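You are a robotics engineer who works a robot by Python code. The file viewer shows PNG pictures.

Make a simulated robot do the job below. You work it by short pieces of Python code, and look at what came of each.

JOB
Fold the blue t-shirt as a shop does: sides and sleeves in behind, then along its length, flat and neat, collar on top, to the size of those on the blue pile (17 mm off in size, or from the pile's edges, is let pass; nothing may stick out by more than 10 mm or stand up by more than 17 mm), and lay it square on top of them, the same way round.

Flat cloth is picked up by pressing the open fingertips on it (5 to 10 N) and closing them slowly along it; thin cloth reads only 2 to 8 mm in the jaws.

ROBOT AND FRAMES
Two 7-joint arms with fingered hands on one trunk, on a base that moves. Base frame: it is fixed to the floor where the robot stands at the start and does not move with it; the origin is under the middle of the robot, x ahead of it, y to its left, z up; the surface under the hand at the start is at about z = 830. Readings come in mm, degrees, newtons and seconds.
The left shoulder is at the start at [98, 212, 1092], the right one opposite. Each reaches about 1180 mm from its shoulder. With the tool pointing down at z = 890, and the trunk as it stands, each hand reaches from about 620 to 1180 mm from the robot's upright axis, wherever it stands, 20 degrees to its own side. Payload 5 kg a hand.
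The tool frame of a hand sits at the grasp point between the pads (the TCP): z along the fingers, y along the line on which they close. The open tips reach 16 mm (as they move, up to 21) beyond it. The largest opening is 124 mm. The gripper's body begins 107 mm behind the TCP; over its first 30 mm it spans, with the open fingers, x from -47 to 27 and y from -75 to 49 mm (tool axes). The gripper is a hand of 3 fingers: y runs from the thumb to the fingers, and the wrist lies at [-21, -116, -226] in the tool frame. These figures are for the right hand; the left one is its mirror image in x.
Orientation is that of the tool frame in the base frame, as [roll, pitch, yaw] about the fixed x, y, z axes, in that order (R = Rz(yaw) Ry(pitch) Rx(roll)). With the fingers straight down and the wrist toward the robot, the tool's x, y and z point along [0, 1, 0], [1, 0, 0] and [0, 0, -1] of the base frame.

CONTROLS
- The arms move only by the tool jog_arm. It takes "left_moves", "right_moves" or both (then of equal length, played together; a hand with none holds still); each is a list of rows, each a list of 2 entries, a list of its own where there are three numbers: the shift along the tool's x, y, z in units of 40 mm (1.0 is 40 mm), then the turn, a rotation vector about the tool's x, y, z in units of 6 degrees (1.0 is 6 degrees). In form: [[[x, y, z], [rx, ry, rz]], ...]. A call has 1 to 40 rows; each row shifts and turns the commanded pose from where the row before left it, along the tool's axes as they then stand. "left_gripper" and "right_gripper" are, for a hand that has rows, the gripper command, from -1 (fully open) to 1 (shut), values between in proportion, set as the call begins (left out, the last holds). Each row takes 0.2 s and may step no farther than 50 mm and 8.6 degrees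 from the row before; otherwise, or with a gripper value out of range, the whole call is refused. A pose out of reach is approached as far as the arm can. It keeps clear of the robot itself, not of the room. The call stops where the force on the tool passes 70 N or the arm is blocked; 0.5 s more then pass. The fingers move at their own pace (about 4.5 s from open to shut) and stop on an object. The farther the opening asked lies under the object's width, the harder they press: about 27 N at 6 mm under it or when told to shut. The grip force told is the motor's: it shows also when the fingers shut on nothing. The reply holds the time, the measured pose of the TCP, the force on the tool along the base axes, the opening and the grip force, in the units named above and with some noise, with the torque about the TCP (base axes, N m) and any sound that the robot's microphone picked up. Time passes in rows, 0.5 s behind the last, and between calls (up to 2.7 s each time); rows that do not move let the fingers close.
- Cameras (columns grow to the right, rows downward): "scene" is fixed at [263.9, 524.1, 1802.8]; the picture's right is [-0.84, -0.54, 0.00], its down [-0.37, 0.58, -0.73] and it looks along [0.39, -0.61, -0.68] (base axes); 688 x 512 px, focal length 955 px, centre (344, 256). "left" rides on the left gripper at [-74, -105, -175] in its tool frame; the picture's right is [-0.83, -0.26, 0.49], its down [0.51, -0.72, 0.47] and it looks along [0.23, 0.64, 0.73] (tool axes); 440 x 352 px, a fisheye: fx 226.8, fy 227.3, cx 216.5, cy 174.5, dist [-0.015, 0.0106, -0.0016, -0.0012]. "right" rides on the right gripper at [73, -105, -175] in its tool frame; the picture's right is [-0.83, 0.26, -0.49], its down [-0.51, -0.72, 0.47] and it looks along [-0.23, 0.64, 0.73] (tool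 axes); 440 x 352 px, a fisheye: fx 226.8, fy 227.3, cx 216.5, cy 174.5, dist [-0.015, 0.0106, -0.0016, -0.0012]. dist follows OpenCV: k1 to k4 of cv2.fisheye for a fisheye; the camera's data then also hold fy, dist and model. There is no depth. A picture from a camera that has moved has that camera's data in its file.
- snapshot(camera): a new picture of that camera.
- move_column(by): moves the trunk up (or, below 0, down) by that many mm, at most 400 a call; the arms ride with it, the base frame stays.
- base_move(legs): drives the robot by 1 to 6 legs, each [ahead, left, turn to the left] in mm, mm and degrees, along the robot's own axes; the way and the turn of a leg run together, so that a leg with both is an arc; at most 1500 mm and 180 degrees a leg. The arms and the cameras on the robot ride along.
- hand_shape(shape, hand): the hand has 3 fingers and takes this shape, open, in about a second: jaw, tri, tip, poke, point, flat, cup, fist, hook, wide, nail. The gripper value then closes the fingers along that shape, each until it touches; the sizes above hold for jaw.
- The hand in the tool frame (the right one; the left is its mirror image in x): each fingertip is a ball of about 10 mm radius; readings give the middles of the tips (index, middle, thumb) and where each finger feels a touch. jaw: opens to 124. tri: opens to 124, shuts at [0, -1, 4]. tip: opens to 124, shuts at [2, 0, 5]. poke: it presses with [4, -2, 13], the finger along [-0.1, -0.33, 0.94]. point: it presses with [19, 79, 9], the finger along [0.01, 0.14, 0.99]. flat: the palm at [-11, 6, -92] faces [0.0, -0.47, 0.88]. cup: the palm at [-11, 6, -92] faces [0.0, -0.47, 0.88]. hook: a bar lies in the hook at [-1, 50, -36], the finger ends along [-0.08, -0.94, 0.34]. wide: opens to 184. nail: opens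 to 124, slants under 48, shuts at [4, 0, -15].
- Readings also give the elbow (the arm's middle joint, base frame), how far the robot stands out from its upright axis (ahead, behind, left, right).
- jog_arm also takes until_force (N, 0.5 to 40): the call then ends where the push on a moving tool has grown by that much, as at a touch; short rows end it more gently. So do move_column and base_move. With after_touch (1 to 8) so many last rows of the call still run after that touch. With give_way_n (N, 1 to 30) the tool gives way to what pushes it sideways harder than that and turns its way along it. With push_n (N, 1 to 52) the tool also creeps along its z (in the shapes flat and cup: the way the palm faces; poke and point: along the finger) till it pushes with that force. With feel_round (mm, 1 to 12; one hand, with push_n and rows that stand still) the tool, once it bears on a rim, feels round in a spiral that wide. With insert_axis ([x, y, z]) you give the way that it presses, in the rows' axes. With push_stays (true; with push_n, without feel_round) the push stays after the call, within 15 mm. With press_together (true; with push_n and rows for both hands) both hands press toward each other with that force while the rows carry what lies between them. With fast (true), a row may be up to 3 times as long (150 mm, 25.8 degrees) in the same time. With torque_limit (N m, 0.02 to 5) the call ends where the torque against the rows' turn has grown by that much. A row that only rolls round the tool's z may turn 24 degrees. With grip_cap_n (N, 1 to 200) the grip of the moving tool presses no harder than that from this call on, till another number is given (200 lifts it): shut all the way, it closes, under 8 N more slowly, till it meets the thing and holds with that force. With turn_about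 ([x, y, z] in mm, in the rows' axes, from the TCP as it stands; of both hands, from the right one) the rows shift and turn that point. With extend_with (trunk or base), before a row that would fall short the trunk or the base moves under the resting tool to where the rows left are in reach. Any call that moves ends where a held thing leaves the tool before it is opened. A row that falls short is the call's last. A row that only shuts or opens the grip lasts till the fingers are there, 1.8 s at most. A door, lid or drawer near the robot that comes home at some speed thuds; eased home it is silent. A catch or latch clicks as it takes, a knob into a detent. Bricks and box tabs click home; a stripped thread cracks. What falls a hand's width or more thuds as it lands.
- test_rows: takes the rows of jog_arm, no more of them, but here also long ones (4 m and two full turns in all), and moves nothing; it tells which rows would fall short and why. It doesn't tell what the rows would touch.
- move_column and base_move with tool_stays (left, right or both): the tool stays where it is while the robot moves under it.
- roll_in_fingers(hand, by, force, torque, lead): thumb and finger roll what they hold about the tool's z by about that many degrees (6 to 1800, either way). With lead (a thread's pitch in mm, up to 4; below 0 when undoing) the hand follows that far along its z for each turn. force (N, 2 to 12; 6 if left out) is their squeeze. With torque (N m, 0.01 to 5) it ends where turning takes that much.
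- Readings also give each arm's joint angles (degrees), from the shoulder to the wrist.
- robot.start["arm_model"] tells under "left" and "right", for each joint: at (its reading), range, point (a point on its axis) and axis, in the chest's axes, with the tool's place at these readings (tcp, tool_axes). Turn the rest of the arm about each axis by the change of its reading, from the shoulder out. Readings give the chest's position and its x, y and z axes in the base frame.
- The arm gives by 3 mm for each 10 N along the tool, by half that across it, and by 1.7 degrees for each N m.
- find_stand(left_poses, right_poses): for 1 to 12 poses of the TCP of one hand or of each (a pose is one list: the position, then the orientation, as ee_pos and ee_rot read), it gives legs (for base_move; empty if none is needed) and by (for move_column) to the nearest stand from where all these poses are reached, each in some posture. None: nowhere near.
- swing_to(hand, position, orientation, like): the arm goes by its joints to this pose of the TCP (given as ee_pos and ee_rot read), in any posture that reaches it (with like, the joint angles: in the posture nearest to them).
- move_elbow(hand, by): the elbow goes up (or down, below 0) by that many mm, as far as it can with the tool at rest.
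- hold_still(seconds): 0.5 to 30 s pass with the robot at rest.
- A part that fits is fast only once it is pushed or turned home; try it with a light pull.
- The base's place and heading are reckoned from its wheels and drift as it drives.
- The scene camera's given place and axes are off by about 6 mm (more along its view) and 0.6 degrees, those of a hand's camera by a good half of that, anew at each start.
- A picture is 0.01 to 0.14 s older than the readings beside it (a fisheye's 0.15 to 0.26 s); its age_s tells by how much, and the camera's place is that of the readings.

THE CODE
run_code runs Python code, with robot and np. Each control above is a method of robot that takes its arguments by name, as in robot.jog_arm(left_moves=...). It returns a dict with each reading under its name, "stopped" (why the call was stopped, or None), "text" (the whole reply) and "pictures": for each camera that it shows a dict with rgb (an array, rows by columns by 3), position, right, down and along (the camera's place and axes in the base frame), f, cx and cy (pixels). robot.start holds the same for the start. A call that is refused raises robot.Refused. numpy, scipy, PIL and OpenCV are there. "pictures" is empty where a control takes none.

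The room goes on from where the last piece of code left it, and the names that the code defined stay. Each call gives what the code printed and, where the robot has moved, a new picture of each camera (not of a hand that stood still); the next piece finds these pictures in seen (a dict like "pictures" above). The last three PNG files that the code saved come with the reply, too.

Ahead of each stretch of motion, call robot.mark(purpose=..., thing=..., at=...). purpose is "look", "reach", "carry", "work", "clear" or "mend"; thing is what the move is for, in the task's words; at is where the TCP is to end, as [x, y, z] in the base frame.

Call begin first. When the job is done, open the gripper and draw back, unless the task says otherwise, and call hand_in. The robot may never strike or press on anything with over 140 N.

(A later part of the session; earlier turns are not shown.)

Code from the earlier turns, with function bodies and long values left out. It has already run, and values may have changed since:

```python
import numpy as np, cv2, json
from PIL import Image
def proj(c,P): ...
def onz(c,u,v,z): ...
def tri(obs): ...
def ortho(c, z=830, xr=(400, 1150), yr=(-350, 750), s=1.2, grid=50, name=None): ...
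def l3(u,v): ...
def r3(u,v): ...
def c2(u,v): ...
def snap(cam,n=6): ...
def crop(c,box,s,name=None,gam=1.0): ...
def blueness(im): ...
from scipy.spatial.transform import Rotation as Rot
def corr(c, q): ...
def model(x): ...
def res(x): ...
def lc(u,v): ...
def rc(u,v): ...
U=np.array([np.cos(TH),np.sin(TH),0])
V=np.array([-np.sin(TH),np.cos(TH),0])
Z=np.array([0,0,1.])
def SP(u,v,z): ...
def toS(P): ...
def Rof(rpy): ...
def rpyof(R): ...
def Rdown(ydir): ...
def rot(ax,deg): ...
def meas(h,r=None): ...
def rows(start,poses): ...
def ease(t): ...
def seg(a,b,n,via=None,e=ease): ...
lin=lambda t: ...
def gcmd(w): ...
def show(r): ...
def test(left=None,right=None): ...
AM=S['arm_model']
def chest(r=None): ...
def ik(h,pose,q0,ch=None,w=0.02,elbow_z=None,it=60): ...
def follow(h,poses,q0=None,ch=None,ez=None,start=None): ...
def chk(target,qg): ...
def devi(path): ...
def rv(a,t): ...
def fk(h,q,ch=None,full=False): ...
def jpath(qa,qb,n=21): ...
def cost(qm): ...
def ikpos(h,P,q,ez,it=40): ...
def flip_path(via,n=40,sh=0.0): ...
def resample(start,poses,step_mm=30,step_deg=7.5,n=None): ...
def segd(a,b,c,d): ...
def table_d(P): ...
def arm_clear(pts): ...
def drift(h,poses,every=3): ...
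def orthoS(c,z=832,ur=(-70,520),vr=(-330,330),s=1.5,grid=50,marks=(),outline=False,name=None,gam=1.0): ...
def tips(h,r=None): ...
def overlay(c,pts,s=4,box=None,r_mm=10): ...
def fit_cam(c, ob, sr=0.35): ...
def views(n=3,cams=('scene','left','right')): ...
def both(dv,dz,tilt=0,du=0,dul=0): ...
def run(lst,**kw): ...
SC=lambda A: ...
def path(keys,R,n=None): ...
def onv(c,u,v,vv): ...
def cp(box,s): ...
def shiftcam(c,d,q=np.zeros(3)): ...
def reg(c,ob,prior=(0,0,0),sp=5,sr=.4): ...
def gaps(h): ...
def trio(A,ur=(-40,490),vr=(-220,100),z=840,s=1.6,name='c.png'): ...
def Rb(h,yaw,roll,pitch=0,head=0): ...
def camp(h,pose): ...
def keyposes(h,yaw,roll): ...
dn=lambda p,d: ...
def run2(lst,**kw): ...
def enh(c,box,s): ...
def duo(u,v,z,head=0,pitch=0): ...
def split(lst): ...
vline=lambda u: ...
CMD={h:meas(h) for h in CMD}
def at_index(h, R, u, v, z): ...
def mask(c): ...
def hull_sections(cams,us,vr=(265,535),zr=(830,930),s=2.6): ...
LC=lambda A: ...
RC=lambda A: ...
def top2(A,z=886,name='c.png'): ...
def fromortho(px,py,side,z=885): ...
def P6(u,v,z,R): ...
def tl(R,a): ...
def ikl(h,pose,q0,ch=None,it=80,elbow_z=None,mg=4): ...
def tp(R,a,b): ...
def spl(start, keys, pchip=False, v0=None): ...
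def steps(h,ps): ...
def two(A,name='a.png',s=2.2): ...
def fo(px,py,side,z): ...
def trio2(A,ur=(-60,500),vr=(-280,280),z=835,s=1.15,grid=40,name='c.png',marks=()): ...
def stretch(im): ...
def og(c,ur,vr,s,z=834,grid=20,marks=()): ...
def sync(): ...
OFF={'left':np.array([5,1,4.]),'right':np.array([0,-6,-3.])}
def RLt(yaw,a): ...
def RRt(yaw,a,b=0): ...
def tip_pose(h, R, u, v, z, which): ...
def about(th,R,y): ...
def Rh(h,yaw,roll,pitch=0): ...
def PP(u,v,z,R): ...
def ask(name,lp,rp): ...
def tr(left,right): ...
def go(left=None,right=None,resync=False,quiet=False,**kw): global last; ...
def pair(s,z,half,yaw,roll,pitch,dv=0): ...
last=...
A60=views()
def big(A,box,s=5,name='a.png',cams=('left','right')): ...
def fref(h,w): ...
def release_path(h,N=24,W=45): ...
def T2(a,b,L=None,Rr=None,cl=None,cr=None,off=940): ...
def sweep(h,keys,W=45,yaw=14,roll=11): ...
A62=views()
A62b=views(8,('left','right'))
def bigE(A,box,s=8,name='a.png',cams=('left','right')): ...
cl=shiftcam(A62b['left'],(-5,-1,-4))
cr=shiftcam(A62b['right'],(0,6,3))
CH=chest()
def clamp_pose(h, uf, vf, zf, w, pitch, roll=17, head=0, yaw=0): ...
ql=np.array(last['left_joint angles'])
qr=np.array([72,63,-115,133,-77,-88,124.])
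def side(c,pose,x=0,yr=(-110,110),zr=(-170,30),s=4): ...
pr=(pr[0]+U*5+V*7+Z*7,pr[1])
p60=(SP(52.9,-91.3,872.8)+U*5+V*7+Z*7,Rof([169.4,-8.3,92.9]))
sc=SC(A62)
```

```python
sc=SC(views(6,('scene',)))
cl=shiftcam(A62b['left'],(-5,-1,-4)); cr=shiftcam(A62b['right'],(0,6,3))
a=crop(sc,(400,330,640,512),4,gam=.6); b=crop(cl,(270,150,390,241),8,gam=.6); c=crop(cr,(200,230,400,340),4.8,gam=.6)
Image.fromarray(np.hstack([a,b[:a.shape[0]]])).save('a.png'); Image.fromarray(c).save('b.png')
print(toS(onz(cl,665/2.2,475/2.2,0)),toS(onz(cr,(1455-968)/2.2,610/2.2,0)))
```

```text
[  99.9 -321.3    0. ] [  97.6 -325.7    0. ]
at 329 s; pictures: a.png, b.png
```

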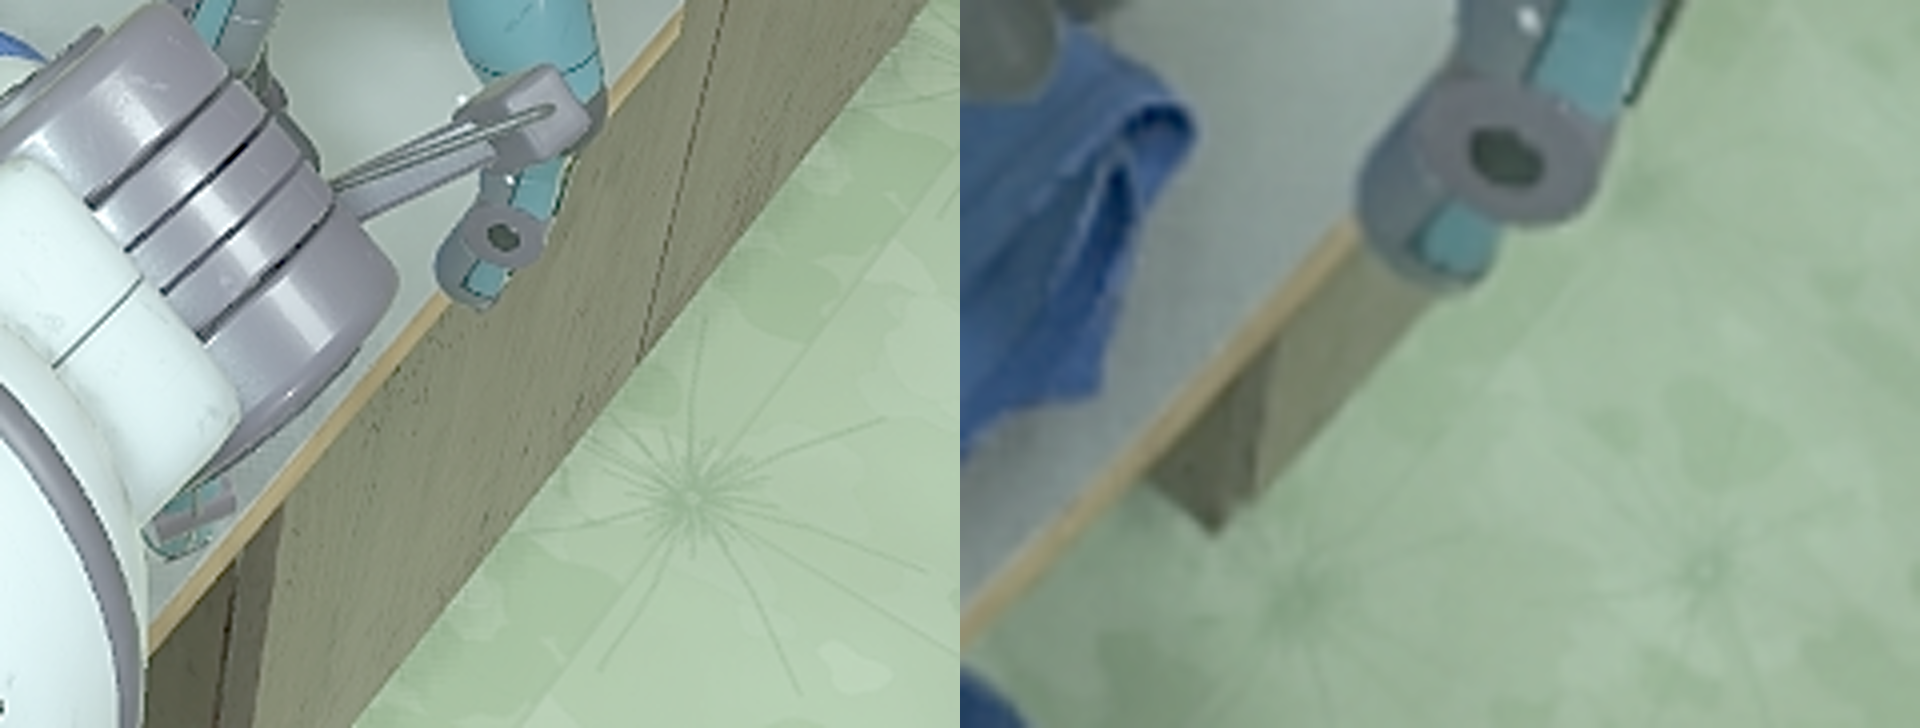

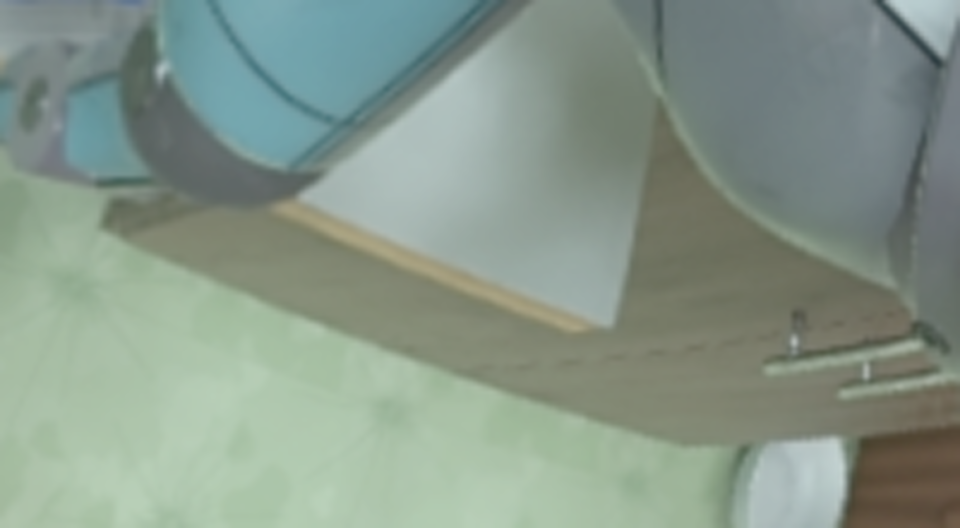

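```python
def hand_pts(h,pose,w=45):
    sx=1 if h=='right' else -1
    P={'idx':(9*sx,10+w/2,4),'mid':(-16*sx,10+w/2,5),'thumb':(0,-11-w/2,3),'pip':(-4*sx,30+w*.42,-35),'knuck':(-4*sx,45,-90),'tmp':(0,-32-w*.27,-58),'palm':(-10*sx,-30,-130),'wrist':(-21*sx,-116,-226),'wr2':(-15*sx,-80,-175),'cam':(73*sx,-105,-175)}
    rad={'idx':10,'mid':10,'thumb':10,'pip':25,'knuck':30,'tmp':18,'palm':40,'wrist':55,'wr2':45,'cam':20}
    return {k:(pose[0]+pose[1]@np.array(v,float),rad[k]) for k,v in P.items()}
def tab_d(P,top=830):
    u,v,z=toS(P); d=np.array([max(-55-u,0),max(-303-v,0),max(z-top,812-z,0)]); return np.linalg.norm(d)
def hh(a,b): 
    m=min((np.linalg.norm(p-q)-r-s,k,l) for k,(p,r) in a.items() for l,(q,s) in b.items()); return round(m[0]),m[1],m[2]
def ht(a): 
    m=min((tab_d(p)-r,k) for k,(p,r) in a.items()); return round(m[0]),m[1]
CH=chest()
preL=clamp_pose('left',-75,24,885,110,70); preR=clamp_pose('right',-95,-110,900,110,65)
qg,e,pts=ikl('right',preR,[73,57,-113,119,-81,-89,130],CH,it=200); print(qg.round(0),e)
qn=np.array(last['right_joint angles'])
path=jpath(qn,qg,21); print('dev',devi(path))
for P,R,pts,_ in path:
    hp=hand_pts('right',(P,R))
    print(toS(P).round(0),'wrist',pts[5].round(0),'table',ht(hp),'left now',hh(hp,hand_pts('left',CMD['left'])),'left pre',hh(hp,hand_pts('left',preL,110)))
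```

```text
[  68.   65. -119.  134.  -87.  -93.  124.] 1.0030316035904237e-05
dev 183.39344737269747
[-54. -84. 920.] wrist [ 416. -242. 1146.] table (69, 'mid') left now (59, 'cam', 'cam') left pre (82, 'idx', 'idx')
[-73. -46. 912.] wrist [ 414. -241. 1127.] table (54, 'mid') left now (41, 'pip', 'idx') left pre (40, 'idx', 'idx')
[-92. -12. 910.] wrist [ 412. -241. 1107.] table (47, 'mid') left now (25, 'pip', 'idx') left pre (3, 'idx', 'idx')
[-108.   17.  914.] wrist [ 408. -240. 1088.] table (52, 'pip') left now (23, 'idx', 'thumb') left pre (-5, 'idx', 'pip')
[-120.   41.  922.] wrist [ 403. -240. 1069.] table (48, 'pip') left now (20, 'pip', 'thumb') left pre (-24, 'pip', 'idx')
[-129.   59.  932.] wrist [ 397. -240. 1050.] table (52, 'pip') left now (20, 'pip', 'thumb') left pre (-28, 'pip', 'pip')
[-133.   71.  942.] wrist [ 390. -240. 1031.] table (53, 'knuck') left now (28, 'pip', 'thumb') left pre (-29, 'pip', 'pip')
[-133.   77.  950.] wrist [ 381. -240. 1012.] table (63, 'knuck') left now (39, 'pip', 'thumb') left pre (-19, 'pip', 'knuck')
[-129.   79.  956.] wrist [ 372. -240.  994.] table (78, 'knuck') left now (36, 'thumb', 'tmp') left pre (-30, 'pip', 'knuck')
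[-124.   76.  959.] wrist [ 362. -240.  976.] table (94, 'knuck') left now (23, 'thumb', 'tmp') left pre (-33, 'pip', 'knuck')
[-118.   69.  958.] wrist [ 350. -241.  959.] table (84, 'cam') left now (14, 'thumb', 'tmp') left pre (-32, 'pip', 'knuck')
[-111.   59.  952.] wrist [ 338. -241.  942.] table (73, 'cam') left now (17, 'thumb', 'tmp') left pre (-29, 'pip', 'knuck')
[-106.   47.  944.] wrist [ 324. -242.  926.] table (87, 'cam') left now (17, 'thumb', 'thumb') left pre (-28, 'pip', 'knuck')
[-102.   33.  932.] wrist [ 310. -243.  910.] table (97, 'thumb') left now (25, 'thumb', 'thumb') left pre (-26, 'pip', 'knuck')
[-100.   17.  919.] wrist [ 295. -244.  895.] table (76, 'thumb') left now (23, 'mid', 'thumb') left pre (-21, 'pip', 'knuck')
[-100.    0.  905.] wrist [ 279. -245.  881.] table (58, 'thumb') left now (22, 'mid', 'thumb') left pre (-29, 'idx', 'pip')
[-101.  -19.  891.] wrist [ 262. -247.  868.] table (45, 'thumb') left now (39, 'mid', 'thumb') left pre (-9, 'idx', 'pip')
[-105.  -39.  877.] wrist [ 244. -248.  856.] table (42, 'thumb') left now (60, 'idx', 'thumb') left pre (16, 'idx', 'pip')
[-111.  -62.  863.] wrist [ 225. -250.  844.] table (50, 'thumb') left now (86, 'idx', 'thumb') left pre (40, 'idx', 'idx')
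[-118.  -87.  851.] wrist [ 206. -252.  834.] table (56, 'mid') left now (116, 'idx', 'thumb') left pre (59, 'cam', 'cam')
[-128. -114.  841.] wrist [ 187. -255.  824.] table (52, 'mid') left now (150, 'idx', 'idx') left pre (68, 'cam', 'cam')
at 329 s; pictures: none, as the robot has not moved
```

```python
def pk_d(P):
    u,v,z=toS(P); d=np.array([max(-45-u,0),max(v-55,-140-v,0),max(z-870,825-z,0)]); return np.linalg.norm(d)
def hp_(a): 
    m=min((pk_d(p)-r,k) for k,(p,r) in a.items()); return round(m[0]),m[1]
for (ug,vg,zg,pg) in [(-115,-100,880,60),(-110,-110,900,50),(-105,-120,900,60),(-120,-95,860,65)]:
    G=(SP(ug,vg,zg),Rb('right',0,17,pg,0))
    qg,e,pts=ikl('right',G,[73,57,-113,119,-81,-89,130],CH,it=200)
    path=jpath(qn,qg,31); hs=[hand_pts('right',(P,R)) for P,R,*_ in path]
    print((ug,vg,zg,pg),qg.round(0),'e %.0f dev %.0f'%(e,devi(path)),'table',min(ht(x) for x in hs),'packet',min(hp_(x) for x in hs))
    for vl,zl,pl in [(100,885,70),(130,885,70),(160,885,65)]:
        Lp=hand_pts('left',clamp_pose('left',-75,vl,zl,110,pl),110)
        print('    left v',vl,min(hh(x,Lp) for x in hs))
```

```text
(-115, -100, 880, 60) [  84.   64. -131.  140.  -78.  -95.  122.] e 8 dev 209 table (53, 'mid') packet (16, 'mid')
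    left v 100 (2, 'pip', 'knuck')
    left v 130 (28, 'pip', 'knuck')
    left v 160 (52, 'idx', 'pip')
(-110, -110, 900, 50) [  97.   64. -143.  140.  -71.  -93.  131.] e 66 dev 203 table (42, 'thumb') packet (16, 'mid')
    left v 100 (4, 'pip', 'knuck')
    left v 130 (30, 'idx', 'pip')
    left v 160 (53, 'idx', 'pip')
(-105, -120, 900, 60) [  92.   66. -138.  140.  -78.  -95.  126.] e 23 dev 199 table (52, 'thumb') packet (16, 'mid')
    left v 100 (9, 'idx', 'pip')
    left v 130 (32, 'idx', 'pip')
    left v 160 (56, 'idx', 'pip')
(-120, -95, 860, 65) [  69.   64. -118.  136.  -85.  -92.  121.] e 0 dev 196 table (50, 'mid') packet (13, 'mid')
    left v 100 (-2, 'pip', 'knuck')
    left v 130 (21, 'idx', 'pip')
    left v 160 (46, 'idx', 'pip')
at 329 s; pictures: none, as the robot has not moved
```

```python
print(robot.start['chest position'],robot.start['chest axes'])
def duo(u,v,z,pitch,head=0,half=57,roll=17):
    out=[]
    for h,sg in (('left',1),('right',-1)):
        out.append((SP(u,v,z)+rot(Z,head)@V*sg*half+OFF[h][0]*U+OFF[h][1]*V+OFF[h][2]*Z,Rb(h,0,roll,pitch,head)))
    return out
keysF=[(-58,-28,838,45),(-45,-28,900,50),(-5,-28,975,45),(50,-28,1025,35),(105,-20,1080,15),(130,150,1120,0),(125,397,1085,0),(190,397,1040,-5),(270,397,970,-15),(305,397,905,-25)]
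def chest_at(dz):
    c0=np.array(robot.start['chest position']); a0=np.arctan2(robot.start['chest axes'][0][2]*-1,robot.start['chest axes'][0][0]); a1=np.arctan2(-CH[1][2,0],CH[1][0,0])
    t=1+dz/150.; a=a0+(a1-a0)*t
    return c0+(CH[0]-c0)*t, Rot.from_euler('y',a).as_matrix()
for dz in (0,60,120):
    ch=chest_at(dz); print('trunk',dz,ch[0].round(0),fk('right',qn,ch,True)[2][1].round(0))
    for k,h,q in ((0,'left',[82,35,-119,132,-54,-91,112]),(1,'right',[72,64,-115,137,-67,-84,123])):
        for kf in keysF:
            q,e,pts=ikl(h,duo(*kf)[k],q,ch,it=200); print('  ',h,kf,q.round(0),'e %.0f'%e,'elbow',pts[3].round(0),'d %.0f'%np.linalg.norm(pts[5]-pts[1]))
ask('all',[list(duo(*k)[0][0])+list(rpyof(duo(*k)[0][1])) for k in keysF],[list(duo(*k)[1][0])+list(rpyof(duo(*k)[1][1])) for k in keysF])
```

```text
[81.7, 0.2, 1103.8] [[0.8104, 0.0, -0.5859], [-0.0001, 1.0, 0.0], [0.5859, 0.0, 0.8104]]
trunk 0 [  55.   -0. 1246.] [  73. -212. 1237.]
   left (-58, -28, 838, 45) [  86.   36. -115.  133.  -43.  -87.  112.] e 0 elbow [ 410.  469. 1012.] d 431
   left (-45, -28, 900, 50) [  89.   37. -113.  137.  -43.  -89.  109.] e 0 elbow [ 422.  471. 1035.] d 405
   left (-5, -28, 975, 45) [ 85.  39. -92. 140. -26. -81.  96.] e 7 elbow [ 404.  485. 1022.] d 384
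   left (50, -28, 1025, 35) [ 94.  38. -83. 137.   0. -80.  93.] e 0 elbow [ 439.  480. 1082.] d 404
   left (105, -20, 1080, 15) [105.  36. -74. 125.  38. -78.  85.] e 0 elbow [ 472.  466. 1159.] d 487
   left (130, 150, 1120, 0) [110.  51. -68. 115.  69. -74.  64.] e 0 elbow [ 399.  562. 1206.] d 555
   left (125, 397, 1085, 0) [103.  71. -65. 105.  84. -62.  34.] e 0 elbow [ 258.  653. 1205.] d 615
   left (190, 397, 1040, -5) [103.  62. -67.  93.  84. -65.  30.] e 0 elbow [ 324.  617. 1187.] d 688
   left (270, 397, 970, -15) [104.  47. -70.  69.  86. -70.  21.] e 0 elbow [ 414.  541. 1168.] d 798
   left (305, 397, 905, -25) [105.  35. -73.  47.  88. -76.  12.] e 0 elbow [ 475.  460. 1156.] d 873
   right (-58, -28, 838, 45) [  78.   67. -112.  139.  -56.  -78.  122.] e 0 elbow [ 230. -640. 1088.] d 389
   right (-45, -28, 900, 50) [ 108.   59. -143.  140.  -57.  -91.  131.] e 29 elbow [ 327. -612. 1163.] d 384
   right (-5, -28, 975, 45) [ 123.   64. -143.  140.  -45.  -76.  134.] e 78 elbow [ 304. -632. 1231.] d 384
   right (50, -28, 1025, 35) [ 146.   65. -143.  140.   -9.  -57.  126.] e 55 elbow [ 283. -635. 1318.] d 384
   right (105, -20, 1080, 15) [ 165.   57. -143.  134.   38.  -47.  110.] e 0 elbow [ 281. -603. 1420.] d 423
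   right (130, 150, 1120, 0) [ 163.   31. -134.  118.   74.  -42.  106.] e 0 elbow [ 386. -435. 1523.] d 534
   right (125, 397, 1085, 0) [ 153.    4. -124.  100.   77.  -47.  117.] e 0 elbow [ 473. -214. 1501.] d 648
   right (190, 397, 1040, -5) [ 146.    3. -125.   88.   84.  -44.  104.] e 0 elbow [ 504. -210. 1446.] d 712
   right (270, 397, 970, -15) [ 132.    1. -122.   66.  100.  -47.   78.] e 0 elbow [ 541. -191. 1340.] d 812
   right (305, 397, 905, -25) [ 120.   -4. -116.   43.  111.  -56.   58.] e 0 elbow [ 548. -144. 1244.] d 883
trunk 60 [  44.   -0. 1303.] [  62. -212. 1295.]
   left (-58, -28, 838, 45) [  81.   35. -118.  126.  -46.  -86.  118.] e 0 elbow [ 398.  458. 1057.] d 481
   left (-45, -28, 900, 50) [  84.   36. -117.  130.  -47.  -87.  114.] e 0 elbow [ 409.  463. 1079.] d 453
   left (-5, -28, 975, 45) [  92.   37. -110.  135.  -30.  -84.  110.] e 0 elbow [ 431.  474. 1135.] d 417
   left (50, -28, 1025, 35) [ 101.   38. -102.  133.   -6.  -77.  108.] e 0 elbow [ 450.  477. 1200.] d 431
   left (105, -20, 1080, 15) [114.  38. -95. 124.  34. -67.  98.] e 0 elbow [ 463.  475. 1289.] d 498
   left (130, 150, 1120, 0) [122.  53. -95. 115.  69. -57.  70.] e 0 elbow [ 377.  571. 1336.] d 558
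   left (125, 397, 1085, 0) [120.  72. -96. 104.  86. -49.  35.] e 0 elbow [ 247.  654. 1309.] d 622
   left (190, 397, 1040, -5) [117.  62. -98.  91.  92. -49.  29.] e 0 elbow [ 318.  617. 1302.] d 698
   left (270, 397, 970, -15) [112.  47. -98.  66. 102. -56.  17.] e 0 elbow [ 416.  535. 1275.] d 812
   left (305, 397, 905, -25) [107.  32. -97.  39. 109. -65.   6.] e 0 elbow [ 482.  436. 1235.] d 891
   right (-58, -28, 838, 45) [  73.   63. -115.  132.  -59.  -79.  127.] e 0 elbow [ 239. -623. 1121.] d 444
   right (-45, -28, 900, 50) [  76.   66. -113.  136.  -60.  -79.  124.] e 0 elbow [ 233. -634. 1143.] d 412
   right (-5, -28, 975, 45) [ 115.   60. -143.  140.  -43.  -82.  133.] e 22 elbow [ 319. -616. 1270.] d 384
   right (50, -28, 1025, 35) [ 134.   62. -143.  140.  -17.  -66.  130.] e 17 elbow [ 304. -623. 1350.] d 384
   right (105, -20, 1080, 15) [ 153.   56. -143.  133.   28.  -47.  116.] e 0 elbow [ 301. -598. 1451.] d 436
   right (130, 150, 1120, 0) [ 154.   30. -135.  118.   65.  -41.  112.] e 0 elbow [ 405. -428. 1552.] d 537
   right (125, 397, 1085, 0) [ 144.    3. -125.   99.   70.  -47.  120.] e 0 elbow [ 487. -209. 1517.] d 654
   right (190, 397, 1040, -5) [ 137.    2. -127.   86.   79.  -42.  106.] e 0 elbow [ 511. -203. 1464.] d 722
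   right (270, 397, 970, -15) [ 124.   -0. -122.   62.   98.  -45.   77.] e 0 elbow [ 537. -181. 1356.] d 826
   right (305, 397, 905, -25) [ 111.   -7. -115.   34.  110.  -55.   54.] e 0 elbow [ 531. -118. 1253.] d 901
trunk 120 [  33.   -0. 1360.] [  52. -212. 1353.]
   left (-58, -28, 838, 45) [  76.   33. -120.  118.  -49.  -84.  123.] e 0 elbow [ 387.  443. 1099.] d 534
   left (-45, -28, 900, 50) [  79.   34. -119.  123.  -50.  -86.  120.] e 0 elbow [ 397.  450. 1121.] d 504
   left (-5, -28, 975, 45) [  87.   36. -114.  129.  -35.  -82.  116.] e 0 elbow [ 419.  465. 1176.] d 461
   left (50, -28, 1025, 35) [  96.   37. -107.  129.  -12.  -74.  112.] e 0 elbow [ 440.  470. 1240.] d 463
   left (105, -20, 1080, 15) [ 109.   37. -101.  121.   28.  -63.  102.] e 0 elbow [ 457.  468. 1335.] d 515
   left (130, 150, 1120, 0) [ 121.   51. -105.  113.   65.  -50.   73.] e 0 elbow [ 375.  563. 1400.] d 567
   left (125, 397, 1085, 0) [ 120.   69. -108.  102.   86.  -40.   35.] e 0 elbow [ 251.  647. 1374.] d 634
   left (190, 397, 1040, -5) [ 116.   59. -108.   88.   95.  -41.   28.] e 0 elbow [ 325.  606. 1366.] d 712
   left (270, 397, 970, -15) [ 108.   43. -106.   61.  109.  -49.   13.] e 0 elbow [ 423.  514. 1326.] d 830
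   left (305, 397, 905, -25) [ 100.   26. -103.   27.  118.  -63.   -2.] e 0 elbow [ 490.  387. 1263.] d 912
   right (-58, -28, 838, 45) [  68.   58. -117.  123.  -60.  -79.  132.] e 0 elbow [ 247. -603. 1154.] d 501
   right (-45, -28, 900, 50) [  71.   61. -116.  128.  -62.  -80.  129.] e 0 elbow [ 242. -616. 1176.] d 467
   right (-5, -28, 975, 45) [  80.   66. -112.  136.  -47.  -72.  123.] e 0 elbow [ 238. -637. 1228.] d 414
   right (50, -28, 1025, 35) [  92.   68. -107.  137.  -21.  -63.  116.] e 0 elbow [ 246. -644. 1275.] d 408
   right (105, -20, 1080, 15) [ 109.   65. -103.  130.   26.  -55.   98.] e 0 elbow [ 282. -633. 1339.] d 455
   right (130, 150, 1120, 0) [116.  42. -99. 116.  53. -65.  97.] e 0 elbow [ 432. -504. 1380.] d 547
   right (125, 397, 1085, 0) [112.  12. -98.  97.  50. -70. 106.] e 0 elbow [ 527. -277. 1355.] d 666
   right (190, 397, 1040, -5) [108.  10. -99.  83.  56. -63.  96.] e 0 elbow [ 529. -261. 1327.] d 736
   right (270, 397, 970, -15) [102.   3. -96.  57.  72. -57.  74.] e 0 elbow [ 526. -199. 1279.] d 844
   right (305, 397, 905, -25) [ 96. -14. -89.  15.  86. -59.  43.] e 0 elbow [ 492.  -58. 1240.] d 922
all | legs: None by: None
at 329 s; pictures: scene
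```

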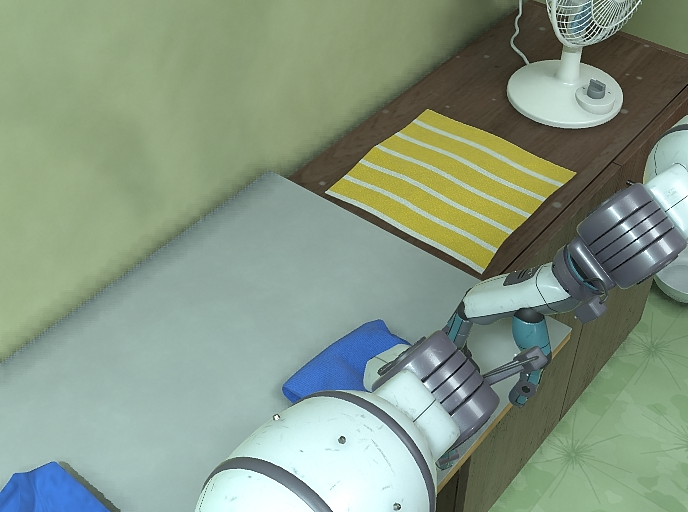

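```python
def askK(name,ks,**kw):
    ask(name,[list(duo(*k,**kw)[0][0])+list(rpyof(duo(*k,**kw)[0][1])) for k in ks],[list(duo(*k,**kw)[1][0])+list(rpyof(duo(*k,**kw)[1][1])) for k in ks])
askK('lift',keysF[:5]); askK('lift+carry',keysF[:7]); askK('lay',keysF[6:])
for k in keysF[5:]: askK(str(k),[k])
for k in [(305,397,905,-10),(305,397,905,0),(305,397,905,-35),(350,397,905,-20),(380,397,930,-20)]: askK(str(k),[k])
```

```text
lift | legs: [] by: 100.0
lift+carry | legs: [] by: 100.0
lay | legs: [[150.0, 0.0, 0.0]] by: -200.0
(130, 150, 1120, 0) | legs: [] by: 0.0
(125, 397, 1085, 0) | legs: [] by: 0.0
(190, 397, 1040, -5) | legs: [] by: 0.0
(270, 397, 970, -15) | legs: [[75.0, 0.0, 0.0]] by: 0.0
(305, 397, 905, -25) | legs: [[150.0, 0.0, 0.0]] by: -100.0
(305, 397, 905, -10) | legs: [[150.0, 0.0, 0.0]] by: 0.0
(305, 397, 905, 0) | legs: [[75.0, 0.0, 0.0]] by: 0.0
(305, 397, 905, -35) | legs: [[225.0, -75.0, 0.0]] by: -100.0
(350, 397, 905, -20) | legs: [[150.0, 0.0, 0.0]] by: -200.0
(380, 397, 930, -20) | legs: [[225.0, -75.0, 0.0]] by: -100.0
at 329 s; pictures: scene
```

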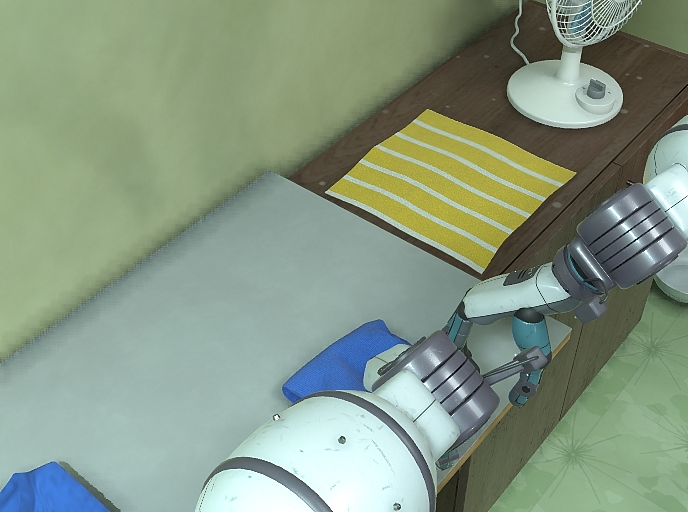

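```python
def ask1(h,k,**kw):
    p,R=duo(*k,**kw)[0 if h=='left' else 1]
    r=robot.find_stand(**{h+'_poses':[list(p)+list(rpyof(R))]}); print(h,k,kw,r['text'].replace('\n',' '))
for k in [(305,397,905,-25),(305,397,905,-10),(350,397,905,-20)]:
    for h in ('left','right'): ask1(h,k)
print(robot.start['text'])
# bin and bed on the floor
cl=shiftcam(A62b['left'],(-5,-1,-4)); cr=shiftcam(A62b['right'],(0,6,3))
def floor(c,z,xr=(-100,900),yr=(-500,600),s=.8):
    H=int((xr[1]-xr[0])*s);W=int((yr[1]-yr[0])*s)
    xx=xr[1]-(np.arange(H)+.5)/s; yy=yr[1]-(np.arange(W)+.5)/s
    P=np.stack(np.broadcast_arrays(xx[:,None],yy[None,:],np.full((1,1),float(z))),-1)
    uv=proj(c,P).astype(np.float32); im=cv2.remap(np.ascontiguousarray(c['rgb'].astype(np.uint8)),uv[...,0],uv[...,1],cv2.INTER_CUBIC)
    for x in range(xr[0],xr[1],100):
        cv2.putText(im,str(x),(2,int((xr[1]-x)*s)+4),0,.45,(255,0,0),1,cv2.LINE_AA)
        for y in range(yr[0],yr[1],100): cv2.drawMarker(im,(int((yr[1]-y)*s),int((xr[1]-x)*s)),(255,255,0),cv2.MARKER_CROSS,6,1)
    for y in range(yr[0],yr[1],100): cv2.putText(im,str(y),(int((yr[1]-y)*s)-12,12),0,.45,(255,0,0),1,cv2.LINE_AA)
    return im
Image.fromarray(np.hstack([floor(cr,0),floor(cl,0)])).save('a.png')
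```

```text
left (305, 397, 905, -25) {} legs: [[150.0, 0.0, 0.0]] by: 0.0
right (305, 397, 905, -25) {} legs: [[150.0, 0.0, 0.0]] by: -100.0
left (305, 397, 905, -10) {} legs: [[75.0, 0.0, 0.0]] by: 0.0
right (305, 397, 905, -10) {} legs: [[150.0, 0.0, 0.0]] by: 0.0
left (350, 397, 905, -20) {} legs: [[150.0, 0.0, 0.0]] by: -100.0
right (350, 397, 905, -20) {} legs: [[150.0, 0.0, 0.0]] by: -200.0
time_s: 0.0
left_ee_pos: [759.7, 151.7, 1123.8]
left_ee_rot: [-179.9, 0.3, 90.2]
left_wrist_force: [0.0, 0.0, 0.0]
left_torque: [0.0, 0.0, 0.0]
left_grip_width: 123.7
left_finger_force: 0.1
left_shape: jaw
left_fingertips: [[-9.8, 71.0, 3.4], [16.2, 71.1, 5.1], [0.1, -71.3, 1.7]]
left_joint angles: [134.3, 44.8, -68.1, 107.1, 71.4, -96.5, 57.7]
left_elbow: [455.0, 525.1, 1157.9]
right_ee_pos: [684.1, -343.3, 1068.3]
right_ee_rot: [-179.7, 0.5, 90.2]
right_wrist_force: [0.0, 0.0, 0.0]
right_torque: [0.0, 0.0, 0.0]
right_grip_width: 123.7
right_finger_force: 0.0
right_shape: jaw
right_fingertips: [[8.8, 70.8, 3.6], [-16.4, 72.0, 4.9], [-0.3, -71.8, 1.3]]
right_joint angles: [102.3, 61.4, -32.3, 118.2, -111.9, 102.1, -139.6]
right_elbow: [334.9, -622.1, 1022.0]
trunk travel left (down, up): [-281.0, 282.0]
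robot x, y, heading: [-1.1, -2.1, -0.1]
stands out: [860.0, 300.0, 620.0, 720.0]
chest position: [81.7, 0.2, 1103.8]
chest axes: [[0.8104, 0.0, -0.5859], [-0.0001, 1.0, 0.0], [0.5859, 0.0, 0.8104]]
at 329 s; pictures: scene, a.png
```

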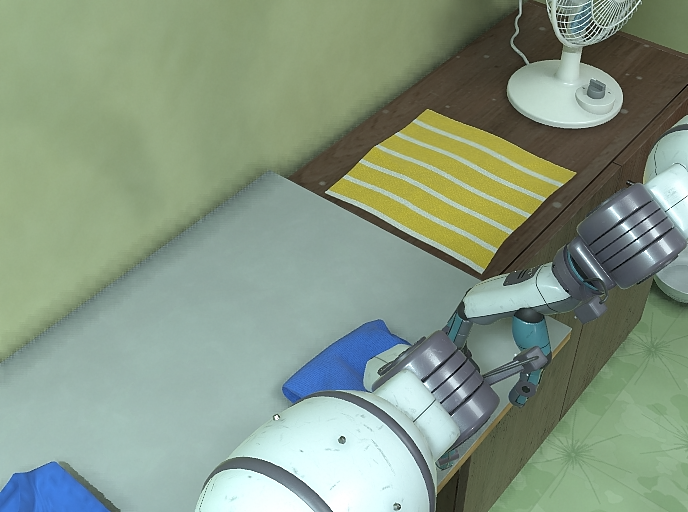

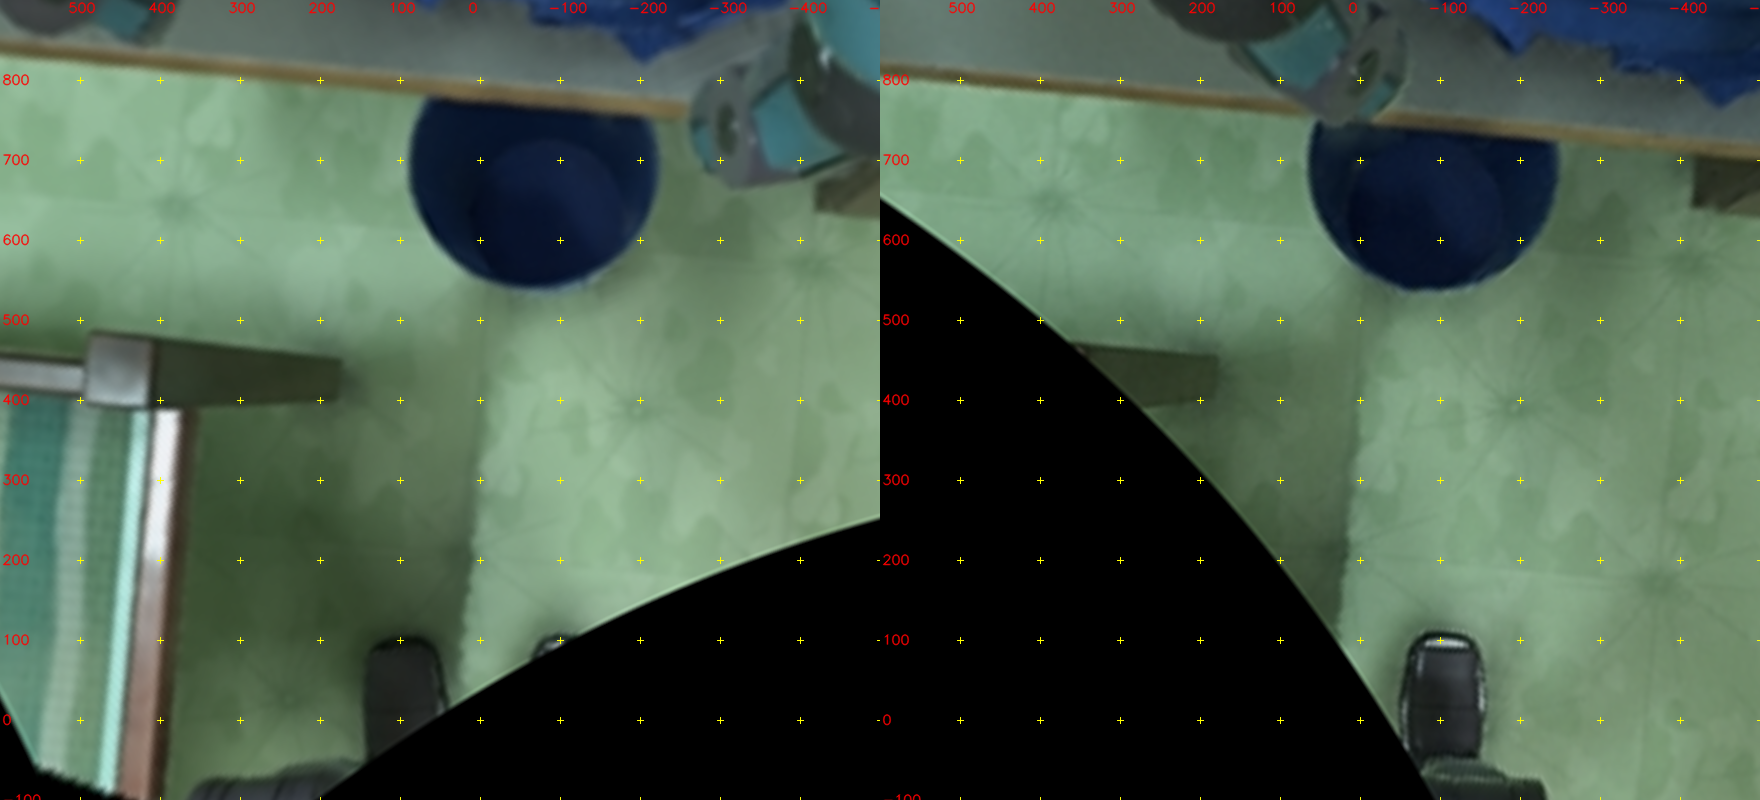

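```python
ks=[(105,-20,1080,10),(130,150,1120,0),(125,397,1085,0),(190,397,1040,-5),(270,397,970,-15),(305,397,905,-25),(350,397,905,-20),(380,397,930,-20)]
r=test([duo(*k)[0] for k in ks],[duo(*k)[1] for k in ks])
```

```text
right hand would fall short: row 8 (row 8: the arm is stretched; short by 8.0 mm and 0.0 degrees; the last pose is in reach with the trunk moved by -50.0 mm; with extend_with the robot looks for a place from which the rows are in reach)
left fingertips at the last pose, as now bent (base frame): [[1028.0, 311.0, 921.0], [1027.0, 334.0, 915.0], [966.0, 325.0, 943.0]]
right fingertips at the last pose, as now bent (base frame): [[1014.0, 209.0, 918.0], [1009.0, 186.0, 911.0], [952.0, 206.0, 938.0]]
at 329 s; pictures: scene
```

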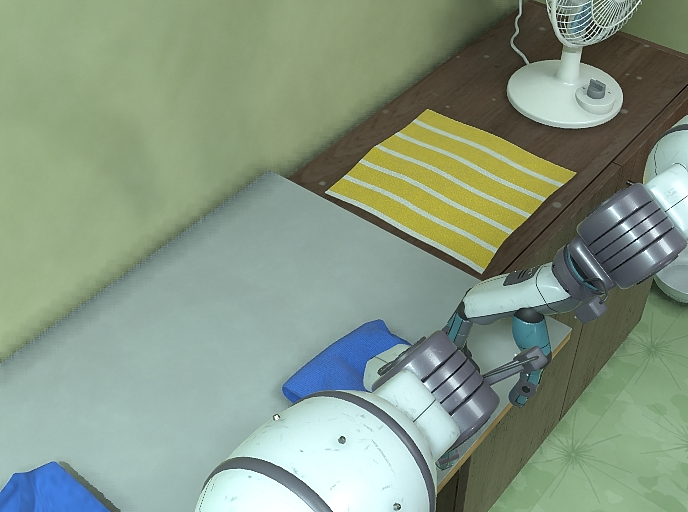

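```python
CH0=chest(); CH=chest_at(120)
pR,RR_=meas('right')
for ride in (0,120):
  qs,e,_=ikl('right',(pR+Z*ride,RR_),qn,CH,it=200,mg=0); print('ride',ride,qs.round(0),e)
  for (ug,vg,zg,pg) in [(-115,-95,850,68),(-110,-110,880,60),(-110,-130,860,65)]:
    G=(SP(ug,vg,zg),Rb('right',0,17,pg,0))
    qg,e,pts=ikl('right',G,[68,57,-117,119,-81,-89,130],CH,it=200)
    path=jpath(qs,qg,31); hs=[hand_pts('right',(P,R)) for P,R,*_ in path]
    print((ug,vg,zg,pg),qg.round(0),'e %.0f dev %.0f'%(e,devi(path)),'table',min(ht(x) for x in hs),'packet',min(hp_(x) for x in hs))
    print('      ',[(vl,min(hh(x,hand_pts('left',clamp_pose('left',-75,vl,880,110,70),110)) for x in hs)[0]) for vl in (24,60,100,130,160)])
```

```text
ride 0 [  83.   67.  -92.  135. -148.   60.  -95.] 3.070609619551923e-05
(-115, -95, 850, 68) [  60.   54. -119.  115.  -86.  -98.  131.] e 0 dev 186 table (36, 'thumb') packet (13, 'mid')
       [(24, -37), (60, -35), (100, -5), (130, 18), (160, 46)]
(-110, -110, 880, 60) [  64.   60. -120.  124.  -79.  -91.  130.] e 0 dev 187 table (54, 'mid') packet (17, 'mid')
       [(24, -32), (60, -16), (100, 15), (130, 38), (160, 63)]
(-110, -130, 860, 65) [  62.   59. -120.  118.  -85.  -95.  134.] e 0 dev 172 table (37, 'thumb') packet (14, 'mid')
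       [(24, -38), (60, -21), (100, 7), (130, 34), (160, 63)]
ride 120 [  93.   70.  -86.  141. -131.   68.  -99.] 3.106684423826686e-06
(-115, -95, 850, 68) [  60.   54. -119.  115.  -86.  -98.  131.] e 0 dev 175 table (27, 'thumb') packet (15, 'thumb')
       [(24, -4), (60, 7), (100, 19), (130, 36), (160, 59)]
(-110, -110, 880, 60) [  64.   60. -120.  124.  -79.  -91.  130.] e 0 dev 172 table (52, 'thumb') packet (37, 'thumb')
       [(24, 21), (60, 37), (100, 49), (130, 64), (160, 85)]
(-110, -130, 860, 65) [  62.   59. -120.  118.  -85.  -95.  134.] e 0 dev 161 table (32, 'thumb') packet (18, 'thumb')
       [(24, 8), (60, 16), (100, 32), (130, 53), (160, 77)]
at 329 s; pictures: none, as the robot has not moved
```

```python
print([hh(hand_pts('right',(pR+Z*d,RR_)),hand_pts('left',meas('left'))) for d in (0,40,80,120)])
robot.mark(purpose='reach',thing='open end of the folded blue t-shirt',at=(pR+Z*120).tolist())
r=robot.move_column(by=120,tool_stays='left'); last=r; show(r); sync(); CH=chest(); print(CH[0],r['trunk travel left (down, up)'])
qn=np.array(last['right_joint angles'])
preL=clamp_pose('left',-72,30,880,110,70)
p0=toS(CMD['left'][0]); print(p0,toS(preL[0]))
PL=spl(CMD['left'],[(8,(SP(-80,34,905),Rb('left',7,14,33,-3))),(17,preL)])
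print(steps('left',PL)); drift('left',PL,4)
print([ (ht(hand_pts('left',p,min(110,45+5.5*(i+1))))[0],hp_(hand_pts('left',p,min(110,45+5.5*(i+1))))[0],hh(hand_pts('left',p,110),hand_pts('right',CMD['right']))[0]) for i,p in enumerate(PL)])
test(PL)
```

```text
[(59, 'cam', 'cam'), (60, 'cam', 'cam'), (74, 'pip', 'knuck'), (78, 'idx', 'knuck')]
t 331.1 stopped None
left uvz [-34.6  34.1 936.4] dcmd [-0.6  0.1 -1.2] rpy [-175.7   12.5   63.8] F [0.5, 0.2, -0.3] w 44.5 gf 0.1
   tips [[-7.2, 31.6, 4.8], [15.9, 31.6, 5.1], [-0.2, -34.0, 4.4]] q [98.5, 34.1, -116.6, 118.0, 42.1, -44.6, 84.2]
right uvz [ -52.6  -85.2 1039.9] dcmd [  0.2  -0.5 119. ] rpy [-174.9  -12.1   89.9] F [-0.3, 0.0, -0.4] w 45.0 gf 0.1
   tips [[8.3, 31.7, 5.2], [-15.6, 31.9, 5.3], [-0.2, -33.5, 3.7]] q [61.8, 65.0, -63.5, 135.8, -132.4, 72.4, -107.0]
[  -4.8   -0.1 1371.8] [-551.0, 13.0]
[-34.6  34.1 936.4] [-94.8  28.6 825. ]
(12.1, 6.8)
left 0 [  98.   34. -116.  119.   40.  -45.   85.] err 0 elbow [ 427.  455. 1339.] clear 333
left 4 [  86.   38. -113.  127.    7.  -59.  100.] err 0 elbow [ 394.  483. 1258.] clear 317
left 8 [  67.   38. -115.  125.  -39.  -75.  112.] err 0 elbow [ 342.  480. 1143.] clear 294
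left 12 [  57.   33. -118.  110.  -70.  -86.  123.] err 0 elbow [ 311.  442. 1069.] clear 280
left 16 [  53.   29. -118.  100.  -79.  -91.  128.] err 0 elbow [ 301.  415. 1042.] clear 276
[(86, 46, 78), (86, 46, 77), (87, 47, 76), (88, 48, 77), (85, 49, 80), (81, 50, 82), (76, 49, 84), (71, 48, 88), (67, 45, 94), (64, 41, 103), (64, 36, 112), (63, 30, 122), (62, 23, 131), (55, 18, 140), (49, 15, 146), (45, 13, 150), (44, 13, 152)]
every row is in reach
left fingertips at the last pose, as now bent (base frame): [[492.0, -64.0, 855.0], [501.0, -41.0, 853.0], [472.0, -54.0, 793.0]]
at 331 s; pictures: scene, right
```

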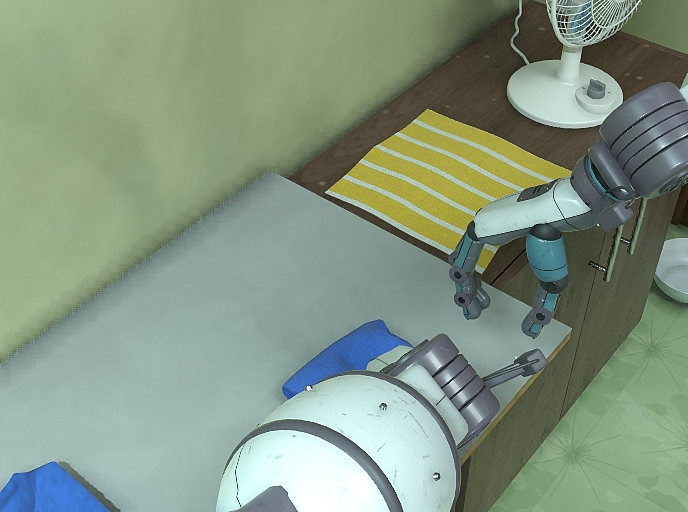

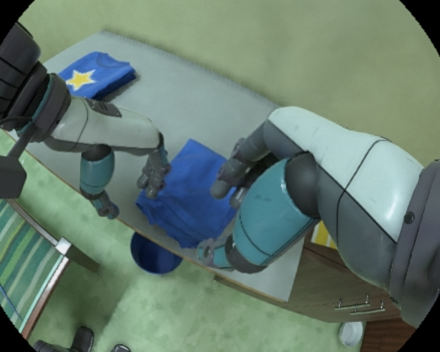

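```python
for (ug,vg,zg,pg) in [(-110,-110,880,60),(-110,-110,910,55),(-105,-115,930,50),(-115,-100,900,60)]:
    G=(SP(ug,vg,zg),Rb('right',0,17,pg,0))
    for q0 in ([60,57,-117,119,-81,-89,130],[45,60,-95,119,-81,-89,130]):
        qg,e,pts=ikl('right',G,q0,CH,it=200)
        path=jpath(qn,qg,31); hs=[hand_pts('right',(P,R)) for P,R,*_ in path]
        print((ug,vg,zg,pg),qg.round(0),'e %.0f dev %.0f'%(e,devi(path)),'table',min(ht(x) for x in hs),'packet',min(hp_(x) for x in hs),'elb',pts[3].round(0))
        print('      ',[(vl,min(hh(x,hand_pts('left',clamp_pose('left',-72,vl,880,110,70),110)) for x in hs)[0]) for vl in (30,60,100)])
```

```text
(-110, -110, 880, 60) [  55.   58. -119.  120.  -76.  -90.  133.] e 0 dev 181 table (53, 'thumb') packet (39, 'thumb') elb [ 203. -600. 1159.]
       [(30, 15), (60, 30), (100, 44)]
(-110, -110, 880, 60) [  41.   61. -102.  120.  -80.  -81.  131.] e 0 dev 164 table (52, 'thumb') packet (37, 'thumb') elb [ 146. -611. 1137.]
       [(30, 23), (60, 33), (100, 45)]
(-110, -110, 910, 55) [  58.   62. -119.  127.  -71.  -85.  130.] e 0 dev 186 table (77, 'thumb') packet (61, 'thumb') elb [ 194. -618. 1186.]
       [(30, 42), (60, 55), (100, 66)]
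(-110, -110, 910, 55) [  43.   64. -101.  127.  -74.  -78.  128.] e 0 dev 170 table (77, 'thumb') packet (60, 'thumb') elb [ 140. -627. 1163.]
       [(30, 47), (60, 55), (100, 68)]
(-105, -115, 930, 50) [  61.   65. -118.  132.  -64.  -81.  129.] e 0 dev 187 table (90, 'thumb') packet (73, 'thumb') elb [ 184. -632. 1212.]
       [(30, 63), (60, 68), (100, 81)]
(-105, -115, 930, 50) [ 45.  67. -99. 132. -66. -74. 126.] e 0 dev 173 table (90, 'thumb') packet (73, 'thumb') elb [ 135. -640. 1188.]
       [(30, 64), (60, 69), (100, 84)]
(-115, -100, 900, 60) [  56.   58. -119.  123.  -76.  -90.  130.] e 0 dev 189 table (70, 'thumb') packet (54, 'thumb') elb [ 203. -602. 1163.]
       [(30, 29), (60, 42), (100, 56)]
(-115, -100, 900, 60) [  41.   61. -101.  123.  -80.  -81.  128.] e 0 dev 172 table (70, 'thumb') packet (53, 'thumb') elb [ 146. -613. 1140.]
       [(30, 34), (60, 45), (100, 56)]
at 331 s; pictures: none, as the robot has not moved
```

```python
preL=clamp_pose('left',-72,32,885,110,70)
PL=spl(CMD['left'],[(8,(SP(-80,34,905),Rb('left',7,14,33,-3))),(17,preL)])
robot.mark(purpose='reach',thing='open end of the folded blue t-shirt',at=preL[0].tolist())
go(PL,left_gripper=gcmd(110))
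A63=views(5)
two(A63)
trio2(A63,ur=(-80,230),vr=(-160,110),z=848,s=2.3,grid=20)
```

```text
t 334.9 stopped None
left uvz [-94.1  31.2 830.4] dcmd [0.8 0.5 0.4] rpy [109.2   5.4  68.5] F [0.3, 0.2, -0.4] w 111.7 gf 0.0
   tips [[-7.8, 63.7, 4.5], [16.3, 64.6, 5.1], [0.3, -66.5, 3.6]] q [53.8, 29.4, -118.4, 101.1, -79.0, -91.4, 127.4]
right uvz [ -52.7  -84.6 1041.6] dcmd [0.  0.6 1.7] rpy [-174.7  -12.4   89.9] F [-0.4, 0.1, -0.6] w 45.0 gf 0.0
   tips [[8.3, 31.7, 5.2], [-15.6, 31.9, 5.3], [-0.2, -33.5, 3.7]] q [62.1, 65.0, -63.3, 135.8, -132.0, 72.4, -107.0]
at 335 s; pictures: scene, left, a.png, c.png
```

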